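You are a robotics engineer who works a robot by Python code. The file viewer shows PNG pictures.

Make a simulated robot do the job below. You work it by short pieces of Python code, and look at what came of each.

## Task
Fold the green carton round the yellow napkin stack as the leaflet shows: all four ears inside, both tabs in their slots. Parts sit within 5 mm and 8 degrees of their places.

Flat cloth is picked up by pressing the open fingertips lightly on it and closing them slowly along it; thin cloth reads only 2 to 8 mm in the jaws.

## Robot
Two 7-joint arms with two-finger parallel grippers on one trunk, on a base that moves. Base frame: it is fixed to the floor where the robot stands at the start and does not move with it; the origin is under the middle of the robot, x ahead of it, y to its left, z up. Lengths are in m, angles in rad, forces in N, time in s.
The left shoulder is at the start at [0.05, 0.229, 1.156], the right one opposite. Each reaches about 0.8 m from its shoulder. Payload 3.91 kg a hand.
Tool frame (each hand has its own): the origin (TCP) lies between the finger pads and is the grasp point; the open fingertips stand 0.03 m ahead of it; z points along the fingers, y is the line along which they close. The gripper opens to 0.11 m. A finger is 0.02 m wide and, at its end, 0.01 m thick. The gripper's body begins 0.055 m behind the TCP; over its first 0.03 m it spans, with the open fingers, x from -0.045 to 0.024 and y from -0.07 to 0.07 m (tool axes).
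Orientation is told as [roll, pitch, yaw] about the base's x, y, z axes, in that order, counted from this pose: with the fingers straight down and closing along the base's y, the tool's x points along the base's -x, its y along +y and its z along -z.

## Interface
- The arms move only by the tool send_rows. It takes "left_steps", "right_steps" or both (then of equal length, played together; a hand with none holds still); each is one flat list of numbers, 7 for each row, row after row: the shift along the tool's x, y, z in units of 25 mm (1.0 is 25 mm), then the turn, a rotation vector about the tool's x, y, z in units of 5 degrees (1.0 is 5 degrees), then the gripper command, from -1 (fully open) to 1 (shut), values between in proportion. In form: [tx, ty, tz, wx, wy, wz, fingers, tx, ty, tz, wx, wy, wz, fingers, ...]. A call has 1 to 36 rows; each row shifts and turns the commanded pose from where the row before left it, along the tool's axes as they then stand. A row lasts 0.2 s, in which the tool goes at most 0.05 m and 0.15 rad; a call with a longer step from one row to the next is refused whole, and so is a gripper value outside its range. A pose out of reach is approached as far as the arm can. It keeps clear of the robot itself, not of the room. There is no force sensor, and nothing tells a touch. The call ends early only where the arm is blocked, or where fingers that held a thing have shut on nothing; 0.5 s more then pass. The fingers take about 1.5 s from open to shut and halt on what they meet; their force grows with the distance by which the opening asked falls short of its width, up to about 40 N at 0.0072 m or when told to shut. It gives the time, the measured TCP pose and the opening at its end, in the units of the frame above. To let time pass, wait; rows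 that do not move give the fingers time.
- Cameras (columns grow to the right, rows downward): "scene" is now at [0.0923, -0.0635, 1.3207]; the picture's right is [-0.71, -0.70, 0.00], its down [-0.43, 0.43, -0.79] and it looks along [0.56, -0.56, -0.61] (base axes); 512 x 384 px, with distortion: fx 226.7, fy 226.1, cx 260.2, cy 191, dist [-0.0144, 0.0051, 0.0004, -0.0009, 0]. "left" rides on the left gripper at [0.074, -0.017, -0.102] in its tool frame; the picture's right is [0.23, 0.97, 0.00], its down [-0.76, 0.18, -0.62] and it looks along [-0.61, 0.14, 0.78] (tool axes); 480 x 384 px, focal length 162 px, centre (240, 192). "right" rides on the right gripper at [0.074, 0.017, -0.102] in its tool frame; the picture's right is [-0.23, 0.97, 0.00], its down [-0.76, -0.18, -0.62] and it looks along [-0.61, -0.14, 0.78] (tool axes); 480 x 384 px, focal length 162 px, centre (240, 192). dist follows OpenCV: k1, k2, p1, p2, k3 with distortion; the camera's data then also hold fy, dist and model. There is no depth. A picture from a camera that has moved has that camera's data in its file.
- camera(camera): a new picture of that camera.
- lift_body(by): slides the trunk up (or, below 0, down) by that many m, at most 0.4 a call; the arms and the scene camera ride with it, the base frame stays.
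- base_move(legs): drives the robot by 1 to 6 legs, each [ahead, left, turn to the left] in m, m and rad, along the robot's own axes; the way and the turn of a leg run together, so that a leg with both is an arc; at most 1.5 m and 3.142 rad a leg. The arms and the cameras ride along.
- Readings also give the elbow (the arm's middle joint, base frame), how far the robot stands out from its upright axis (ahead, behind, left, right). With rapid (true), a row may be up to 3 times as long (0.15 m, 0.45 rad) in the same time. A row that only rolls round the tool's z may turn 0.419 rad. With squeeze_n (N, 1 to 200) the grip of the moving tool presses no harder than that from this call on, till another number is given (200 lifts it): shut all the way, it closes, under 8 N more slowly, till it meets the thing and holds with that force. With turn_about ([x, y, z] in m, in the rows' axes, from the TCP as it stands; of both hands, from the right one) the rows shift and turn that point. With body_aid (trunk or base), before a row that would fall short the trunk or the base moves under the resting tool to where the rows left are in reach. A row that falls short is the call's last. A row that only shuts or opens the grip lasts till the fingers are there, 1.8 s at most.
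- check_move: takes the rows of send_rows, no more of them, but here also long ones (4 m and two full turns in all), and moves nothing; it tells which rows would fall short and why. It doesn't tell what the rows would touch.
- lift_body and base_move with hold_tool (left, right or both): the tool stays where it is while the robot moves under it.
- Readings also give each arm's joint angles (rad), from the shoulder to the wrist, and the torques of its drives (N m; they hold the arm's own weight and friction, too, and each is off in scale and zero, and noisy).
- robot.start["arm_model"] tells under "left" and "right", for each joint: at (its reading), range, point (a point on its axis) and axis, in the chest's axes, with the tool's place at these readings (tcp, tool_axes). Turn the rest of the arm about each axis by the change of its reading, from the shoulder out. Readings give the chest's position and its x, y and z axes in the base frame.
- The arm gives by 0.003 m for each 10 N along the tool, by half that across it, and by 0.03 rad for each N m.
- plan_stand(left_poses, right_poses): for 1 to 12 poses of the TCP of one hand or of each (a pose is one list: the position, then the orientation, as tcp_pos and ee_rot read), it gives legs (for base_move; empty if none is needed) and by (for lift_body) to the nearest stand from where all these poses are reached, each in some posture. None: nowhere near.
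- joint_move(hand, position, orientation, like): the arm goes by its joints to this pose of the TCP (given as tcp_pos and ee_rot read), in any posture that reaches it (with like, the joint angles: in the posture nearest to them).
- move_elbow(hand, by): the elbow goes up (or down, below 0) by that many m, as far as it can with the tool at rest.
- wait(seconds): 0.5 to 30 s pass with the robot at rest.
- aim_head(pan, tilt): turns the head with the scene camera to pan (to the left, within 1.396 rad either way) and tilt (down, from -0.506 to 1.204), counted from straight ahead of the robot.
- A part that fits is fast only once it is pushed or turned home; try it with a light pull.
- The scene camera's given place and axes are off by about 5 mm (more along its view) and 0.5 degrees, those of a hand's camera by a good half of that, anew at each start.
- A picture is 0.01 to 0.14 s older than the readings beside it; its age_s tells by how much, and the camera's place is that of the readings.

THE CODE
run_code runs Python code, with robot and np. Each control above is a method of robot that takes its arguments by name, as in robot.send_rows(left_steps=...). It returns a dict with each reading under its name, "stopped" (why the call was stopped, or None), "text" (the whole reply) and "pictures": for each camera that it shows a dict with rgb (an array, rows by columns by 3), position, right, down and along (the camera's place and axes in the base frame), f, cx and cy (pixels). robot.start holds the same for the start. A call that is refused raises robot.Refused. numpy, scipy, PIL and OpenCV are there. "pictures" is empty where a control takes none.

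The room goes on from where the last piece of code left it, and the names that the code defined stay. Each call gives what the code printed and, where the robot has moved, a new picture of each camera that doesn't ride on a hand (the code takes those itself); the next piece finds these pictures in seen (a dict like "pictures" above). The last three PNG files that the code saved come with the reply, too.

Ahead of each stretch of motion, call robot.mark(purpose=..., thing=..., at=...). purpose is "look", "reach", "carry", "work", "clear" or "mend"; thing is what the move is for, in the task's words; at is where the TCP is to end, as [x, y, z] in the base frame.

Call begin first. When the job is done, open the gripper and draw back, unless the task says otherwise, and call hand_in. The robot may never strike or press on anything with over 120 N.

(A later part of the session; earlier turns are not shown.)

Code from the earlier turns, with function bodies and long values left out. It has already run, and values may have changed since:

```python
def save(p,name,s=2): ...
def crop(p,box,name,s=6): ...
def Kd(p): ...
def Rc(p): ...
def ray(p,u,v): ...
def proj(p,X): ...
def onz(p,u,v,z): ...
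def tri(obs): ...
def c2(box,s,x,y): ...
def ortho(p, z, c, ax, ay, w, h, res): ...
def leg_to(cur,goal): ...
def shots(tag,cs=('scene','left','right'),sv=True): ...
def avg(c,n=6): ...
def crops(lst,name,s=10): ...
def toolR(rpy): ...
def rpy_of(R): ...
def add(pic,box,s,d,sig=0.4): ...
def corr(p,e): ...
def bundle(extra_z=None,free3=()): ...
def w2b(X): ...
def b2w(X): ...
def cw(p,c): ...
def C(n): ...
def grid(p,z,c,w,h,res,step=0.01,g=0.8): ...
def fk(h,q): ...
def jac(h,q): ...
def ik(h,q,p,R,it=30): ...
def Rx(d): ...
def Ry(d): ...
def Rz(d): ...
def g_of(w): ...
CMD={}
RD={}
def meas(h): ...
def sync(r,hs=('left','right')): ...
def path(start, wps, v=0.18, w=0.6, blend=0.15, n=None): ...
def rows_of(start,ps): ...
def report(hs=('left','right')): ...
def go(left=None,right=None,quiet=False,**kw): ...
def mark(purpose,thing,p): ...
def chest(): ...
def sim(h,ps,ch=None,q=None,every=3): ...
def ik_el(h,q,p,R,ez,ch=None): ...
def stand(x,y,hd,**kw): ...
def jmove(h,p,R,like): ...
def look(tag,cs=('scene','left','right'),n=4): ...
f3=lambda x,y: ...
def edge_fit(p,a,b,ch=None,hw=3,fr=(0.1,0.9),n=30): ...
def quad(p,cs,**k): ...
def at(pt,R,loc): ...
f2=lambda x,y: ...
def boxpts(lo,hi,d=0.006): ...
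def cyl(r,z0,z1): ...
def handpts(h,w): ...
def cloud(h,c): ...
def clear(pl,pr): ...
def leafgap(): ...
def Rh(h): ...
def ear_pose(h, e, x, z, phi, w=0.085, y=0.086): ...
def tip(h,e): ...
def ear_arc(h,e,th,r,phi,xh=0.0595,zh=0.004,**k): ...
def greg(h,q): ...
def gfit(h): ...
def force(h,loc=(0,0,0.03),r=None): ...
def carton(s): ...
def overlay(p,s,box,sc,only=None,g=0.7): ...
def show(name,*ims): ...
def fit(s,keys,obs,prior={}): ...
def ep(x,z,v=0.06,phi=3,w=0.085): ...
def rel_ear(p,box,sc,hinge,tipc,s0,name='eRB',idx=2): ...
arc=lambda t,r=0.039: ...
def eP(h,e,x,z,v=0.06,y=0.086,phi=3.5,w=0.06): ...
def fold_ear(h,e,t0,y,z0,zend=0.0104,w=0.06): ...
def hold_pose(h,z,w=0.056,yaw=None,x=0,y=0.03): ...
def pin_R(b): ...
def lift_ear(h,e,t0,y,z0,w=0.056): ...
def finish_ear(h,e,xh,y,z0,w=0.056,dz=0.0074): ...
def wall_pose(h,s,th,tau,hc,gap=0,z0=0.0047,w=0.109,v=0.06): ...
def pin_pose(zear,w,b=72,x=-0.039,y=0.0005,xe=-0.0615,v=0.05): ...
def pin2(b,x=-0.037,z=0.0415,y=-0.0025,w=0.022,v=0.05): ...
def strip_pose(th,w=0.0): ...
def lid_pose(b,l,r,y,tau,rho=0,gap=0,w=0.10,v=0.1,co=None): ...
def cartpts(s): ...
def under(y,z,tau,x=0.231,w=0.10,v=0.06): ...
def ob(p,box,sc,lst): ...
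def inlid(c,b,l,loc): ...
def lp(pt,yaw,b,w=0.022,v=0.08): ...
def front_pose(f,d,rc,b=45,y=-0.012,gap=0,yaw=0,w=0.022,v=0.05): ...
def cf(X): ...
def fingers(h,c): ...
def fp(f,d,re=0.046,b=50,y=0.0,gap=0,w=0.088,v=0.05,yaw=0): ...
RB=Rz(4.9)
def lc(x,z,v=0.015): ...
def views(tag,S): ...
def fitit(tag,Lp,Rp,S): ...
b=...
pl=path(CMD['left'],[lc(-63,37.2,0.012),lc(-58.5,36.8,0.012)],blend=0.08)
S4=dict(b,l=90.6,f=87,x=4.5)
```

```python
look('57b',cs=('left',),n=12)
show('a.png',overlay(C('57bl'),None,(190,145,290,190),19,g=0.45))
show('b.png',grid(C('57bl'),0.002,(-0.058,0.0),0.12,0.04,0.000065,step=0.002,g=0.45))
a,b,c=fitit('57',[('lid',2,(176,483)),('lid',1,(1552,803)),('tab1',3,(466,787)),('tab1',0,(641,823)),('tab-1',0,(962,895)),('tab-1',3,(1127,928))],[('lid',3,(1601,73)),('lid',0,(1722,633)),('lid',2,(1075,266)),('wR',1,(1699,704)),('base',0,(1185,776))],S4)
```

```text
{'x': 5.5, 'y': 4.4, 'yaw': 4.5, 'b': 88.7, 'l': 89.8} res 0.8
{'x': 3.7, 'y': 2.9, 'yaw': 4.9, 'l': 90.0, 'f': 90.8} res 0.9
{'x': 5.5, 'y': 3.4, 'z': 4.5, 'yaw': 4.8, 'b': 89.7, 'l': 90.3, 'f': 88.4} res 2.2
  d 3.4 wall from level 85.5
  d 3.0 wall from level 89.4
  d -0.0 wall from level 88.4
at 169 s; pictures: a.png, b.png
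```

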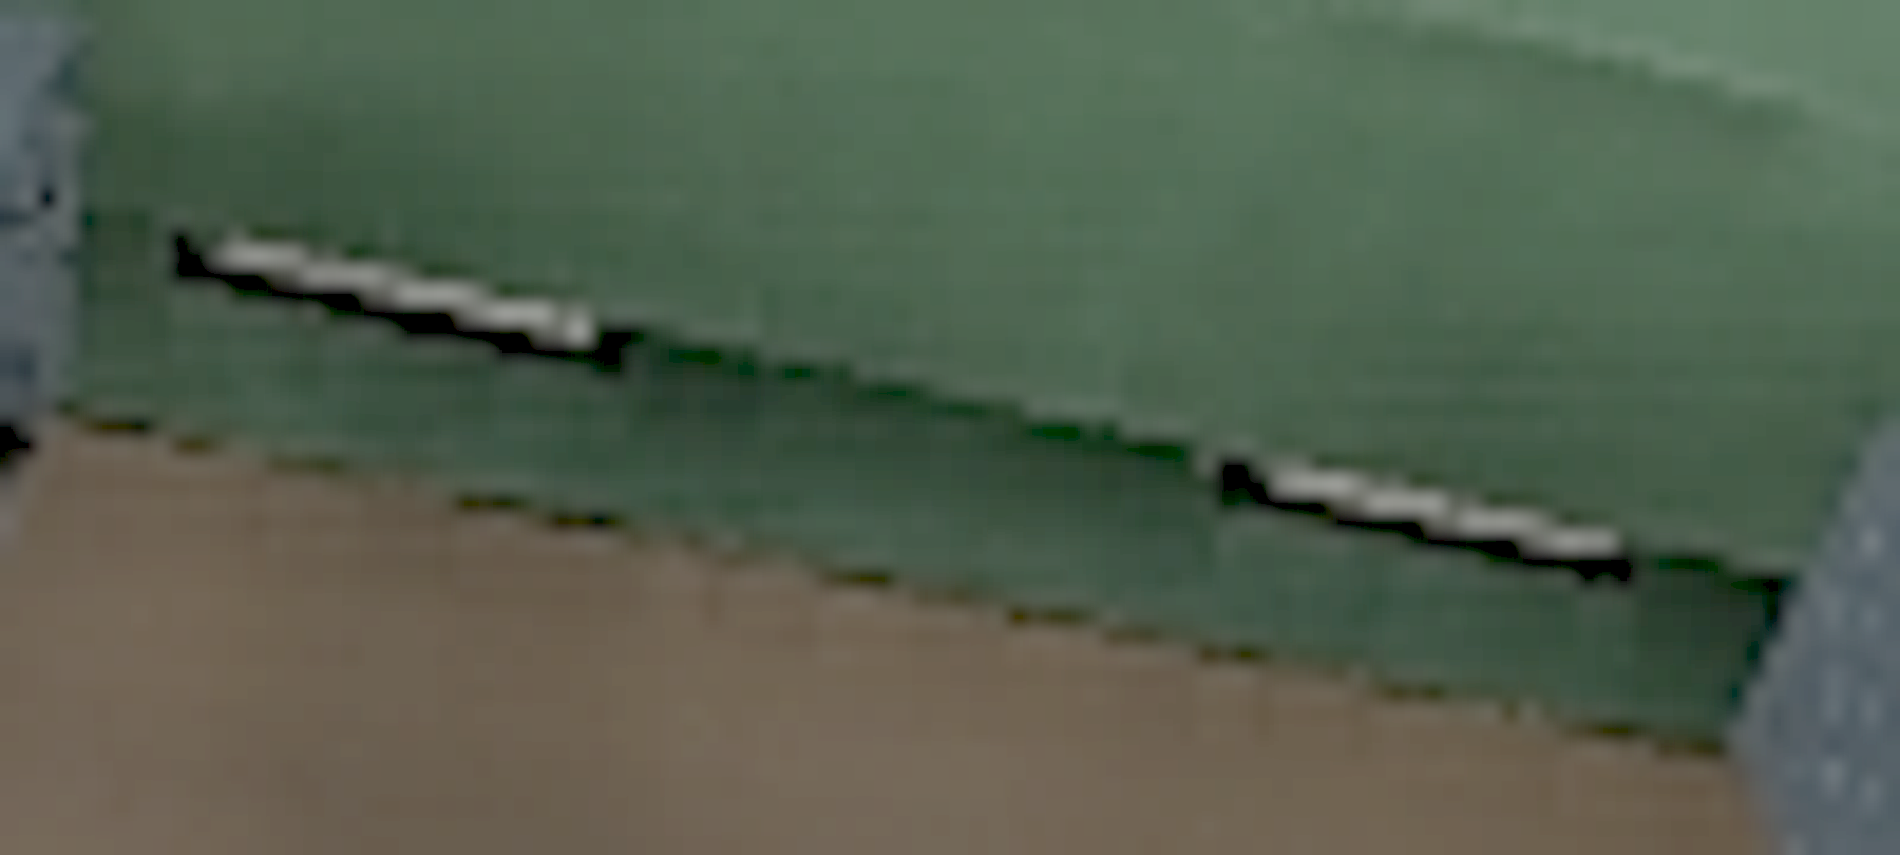

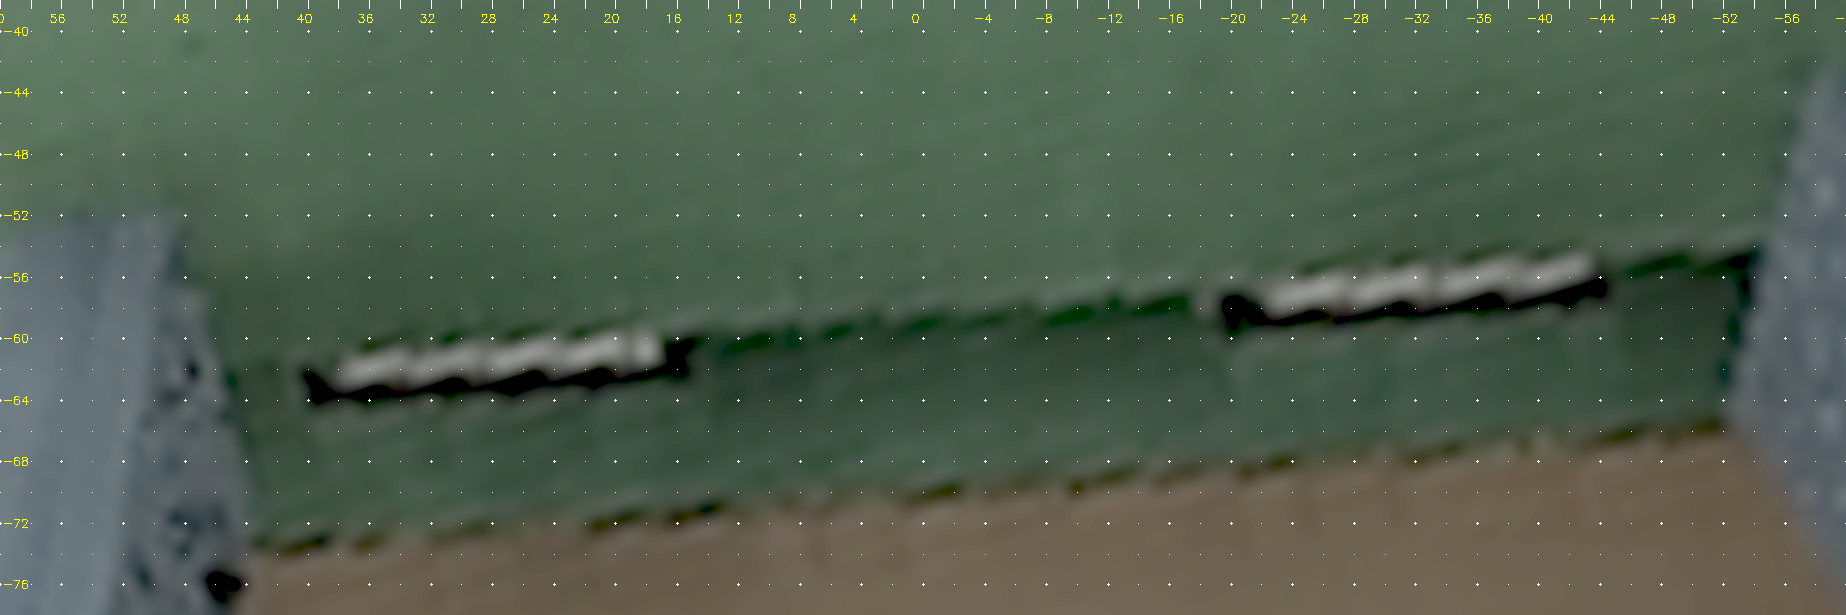

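```python
R1=CMD['right']
def rpress(dz,dall=0,v=0.012):
    p,R,w=R1;piv=p+R@[-.01,w/2,.03];Q=RB@Ry(-np.degrees(dz/0.102))@RB.T
    return (piv+Q@(p-piv)-[0,0,dall],Q@R,w,v)
fingers('right',R1);fingers('right',rpress(0.007))
pl=path(CMD['left'],[lc(-58.2,32.0,0.008)],blend=0.08)
pr=path(CMD['right'],[rpress(0.007,v=0.007)],blend=0.08)
print(len(pl),len(pr))
mark('work','both tabs into their slots',pl[-1][0])
go(left=pl,right=pr)
S4=dict(b,l=91.4,f=89.5)
views('58',S4)
show('c.png',np.vstack([overlay(C(t+'l'),None,(190,142,290,187),19,g=0.45) for t in('57b','58')]))
```

```text
finger -1 [[-35.2, -39.7, 57.5], [-45.0, -39.9, 59.1], [-32.9, -27.8, 73.5], [-42.8, -28.1, 75.0]]
 finger 1 [[66.5, -37.0, 41.4], [76.4, -36.7, 39.8], [68.8, -25.2, 57.4], [78.6, -24.9, 55.8]]
 finger -1 [[-36.0, -39.7, 50.5], [-46.0, -39.9, 51.4], [-34.9, -27.8, 66.6], [-44.9, -28.1, 67.5]]
 finger 1 [[66.5, -37.0, 41.4], [76.5, -36.7, 40.5], [67.7, -25.2, 57.5], [77.6, -24.9, 56.6]]
5 5
t 170.3 rows 5
left tcp [-87.4  -3.2  41.9] err mm [-2.7  0.3 -1.1] rot err deg [ 0.18  0.51 -0.08] w 0.0875 elbow [-0.293  0.276  0.215]
   q [1.047, 0.518, -1.909, 2.274, -0.038, -1.443, -1.529] tau [9.83, -1.42, 6.72, 4.06, -1.73, 0.01, 0.06]
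right tcp [ 25.7 -49.1  79.1] err mm [2.9 2.  4.5] rot err deg [ 0.39  0.35 -0.14] w 0.1033 elbow [ 0.028 -0.492  0.264]
   q [1.079, 0.92, -1.548, 1.963, -1.614, 0.435, -0.346] tau [7.38, 0.64, 3.04, 4.35, 0.16, 0.22, -0.37]
F right [ 3.7 -2.3  5.1] left [-6.1  0.  -0.9]
 finger -1 [[-71.3, 44.4, 12.0], [-71.3, 54.4, 12.0], [-58.3, 44.3, 27.2], [-58.3, 54.3, 27.2]]
 finger 1 [[-71.5, -43.1, 11.6], [-71.5, -53.1, 11.6], [-58.5, -43.2, 26.9], [-58.5, -53.2, 26.8]]
at 170 s; pictures: scene, a.png, b.png, c.png
```

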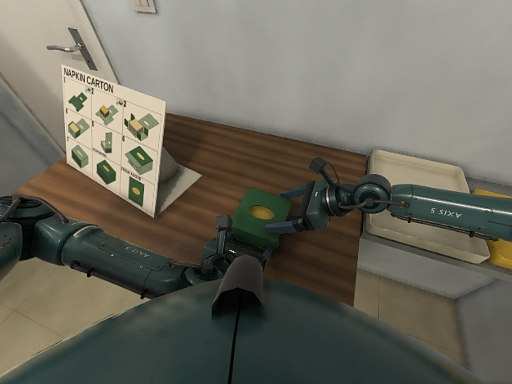

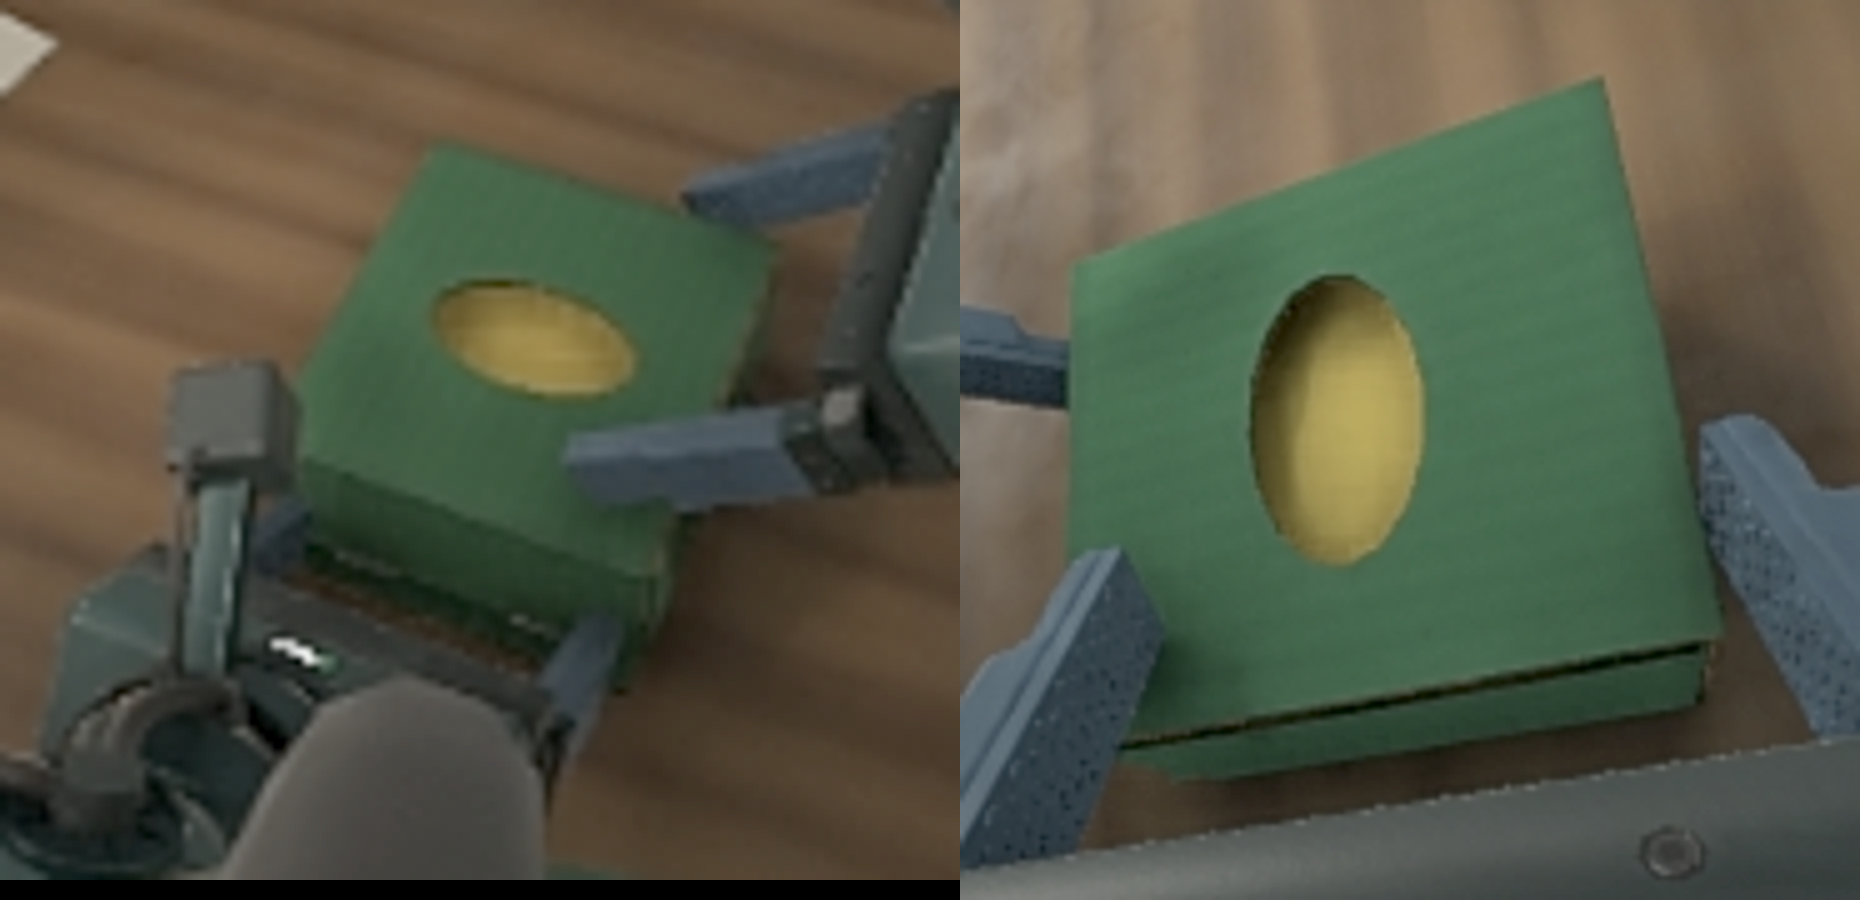

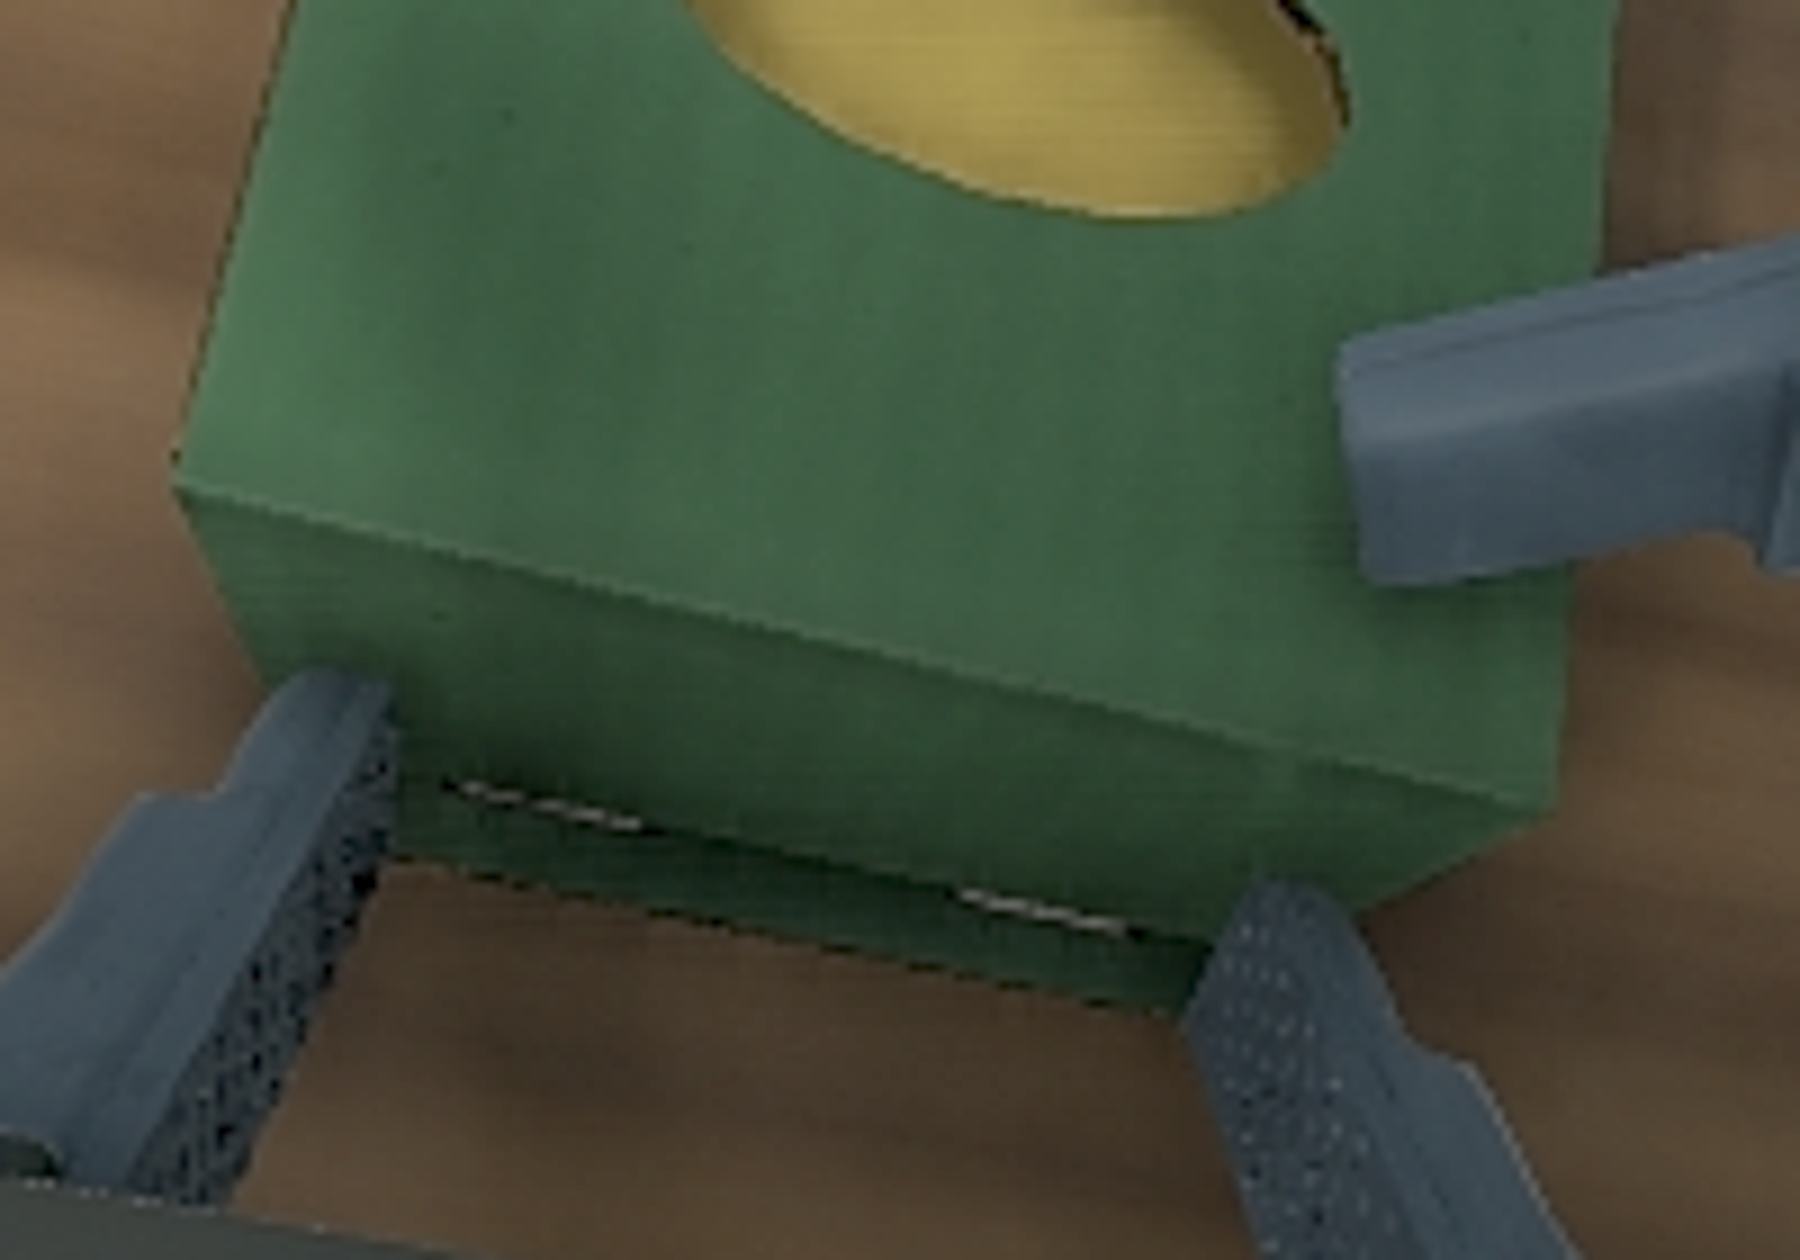

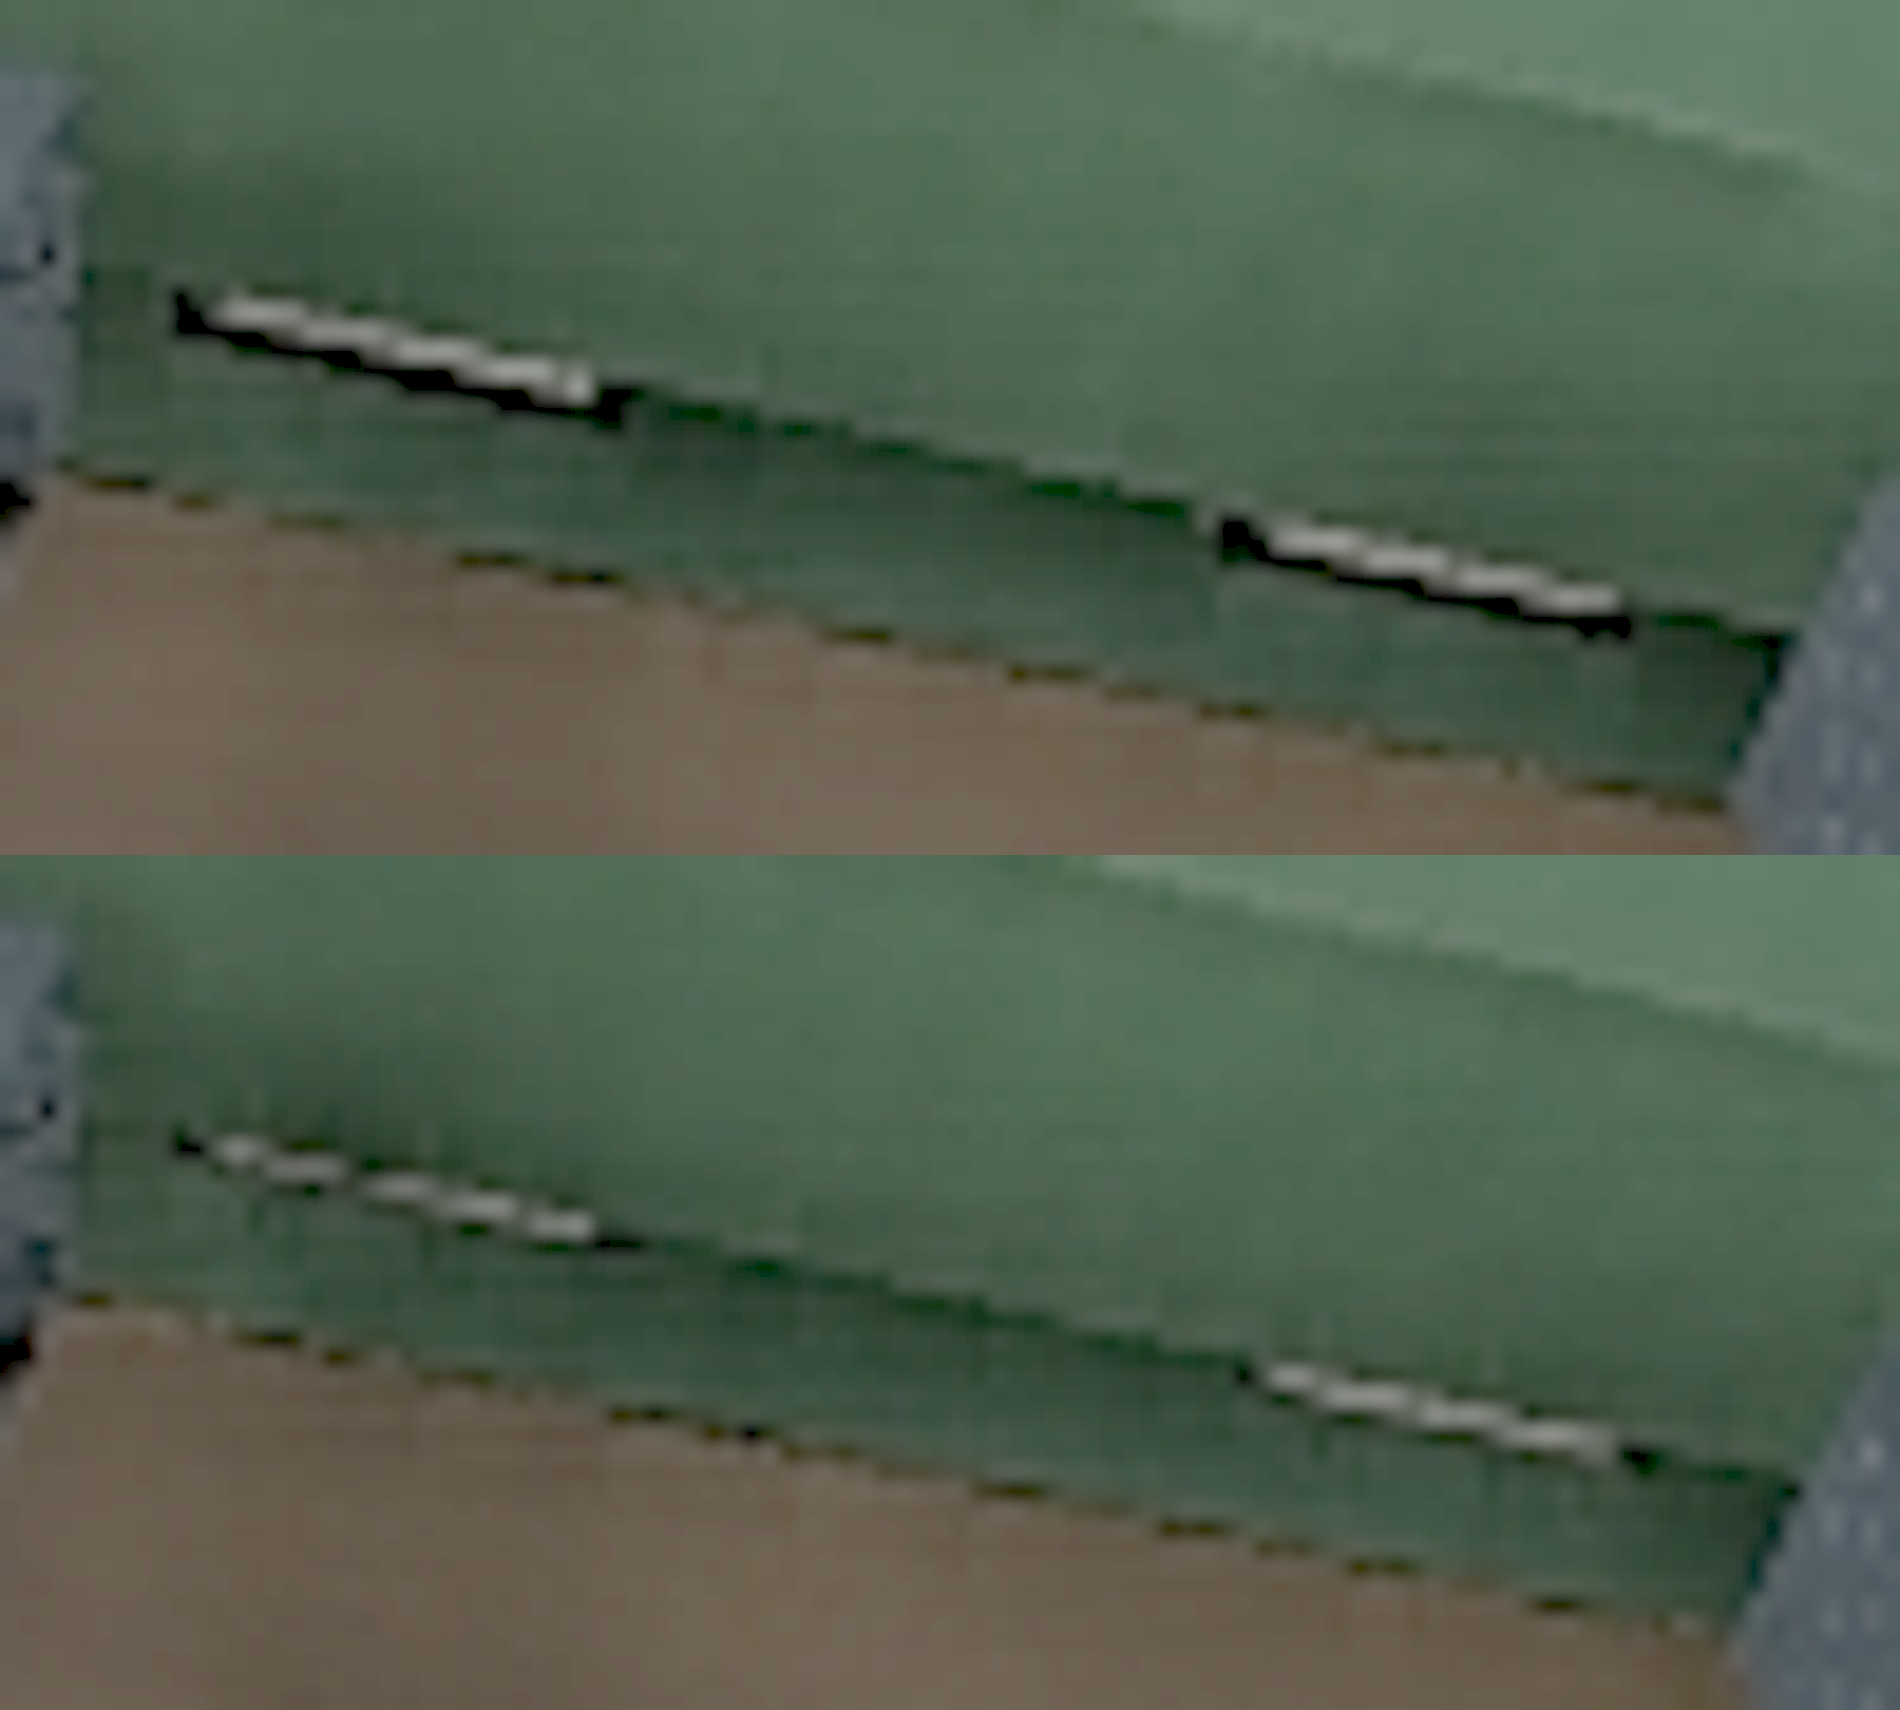

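```python
fingers('right',(*meas('right'),RD['right_width']))
pl=path(CMD['left'],[lc(-58.2,30.0,0.004)],blend=0.08)
A=rpress(0.0105,0.002,v=0.006);A=(A[0]+[0,-0.001,0],)+A[1:]
pr=path(CMD['right'],[A],blend=0.08);pr+=[pr[-1]]
mark('work','both tabs into their slots',pr[-1][0])
go(left=pl,right=pr)
views('59',S4)
fingers('right',(*meas('right'),RD['right_width']));print(force('right',(-.01,-.052,.03)))
show('c.png',np.vstack([overlay(C(t+'l'),None,(190,142,290,187),19,g=0.45) for t in('58','59')]))
```

```text
finger -1 [[-33.2, -37.6, 55.4], [-43.1, -37.8, 56.4], [-31.9, -25.9, 71.6], [-41.9, -26.2, 72.5]]
 finger 1 [[69.7, -35.1, 45.8], [79.6, -34.9, 44.8], [70.9, -23.4, 61.9], [80.9, -23.2, 61.0]]
t 171.6 rows 6
left tcp [-88.3  -3.2  41.5] err mm [-3.5  0.3  0.5] rot err deg [-0.02  0.21 -0.12] w 0.0874 elbow [-0.294  0.273  0.215]
   q [1.044, 0.52, -1.913, 2.272, -0.049, -1.438, -1.525] tau [9.05, -0.9, 5.79, 3.53, -1.2, 0.24, -0.06]
right tcp [ 25.1 -50.7  78.7] err mm [3.4 1.5 7.8] rot err deg [ 0.79  1.47 -0.02] w 0.1038 elbow [ 0.03  -0.491  0.262]
   q [1.075, 0.923, -1.55, 1.97, -1.639, 0.422, -0.337] tau [4.27, -0.28, 0.15, 3.76, -0.34, 1.04, -0.81]
F right [ 3.8 -7.7 14.5] left [-6.8  0.8  2.8]
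 finger -1 [[-72.0, 44.3, 11.5], [-72.0, 54.3, 11.5], [-59.1, 44.3, 26.8], [-59.0, 54.3, 26.8]]
 finger 1 [[-72.2, -43.1, 11.5], [-72.2, -53.1, 11.5], [-59.2, -43.1, 26.8], [-59.3, -53.1, 26.8]]
 finger -1 [[-33.8, -39.1, 54.4], [-43.8, -39.3, 55.1], [-32.8, -27.5, 70.7], [-42.8, -27.8, 71.4]]
 finger 1 [[69.6, -36.3, 46.3], [79.6, -36.1, 45.5], [70.6, -24.8, 62.6], [80.6, -24.5, 61.8]]
[ 6.2 -5.5 14.6]
at 172 s; pictures: scene, a.png, b.png, c.png
```

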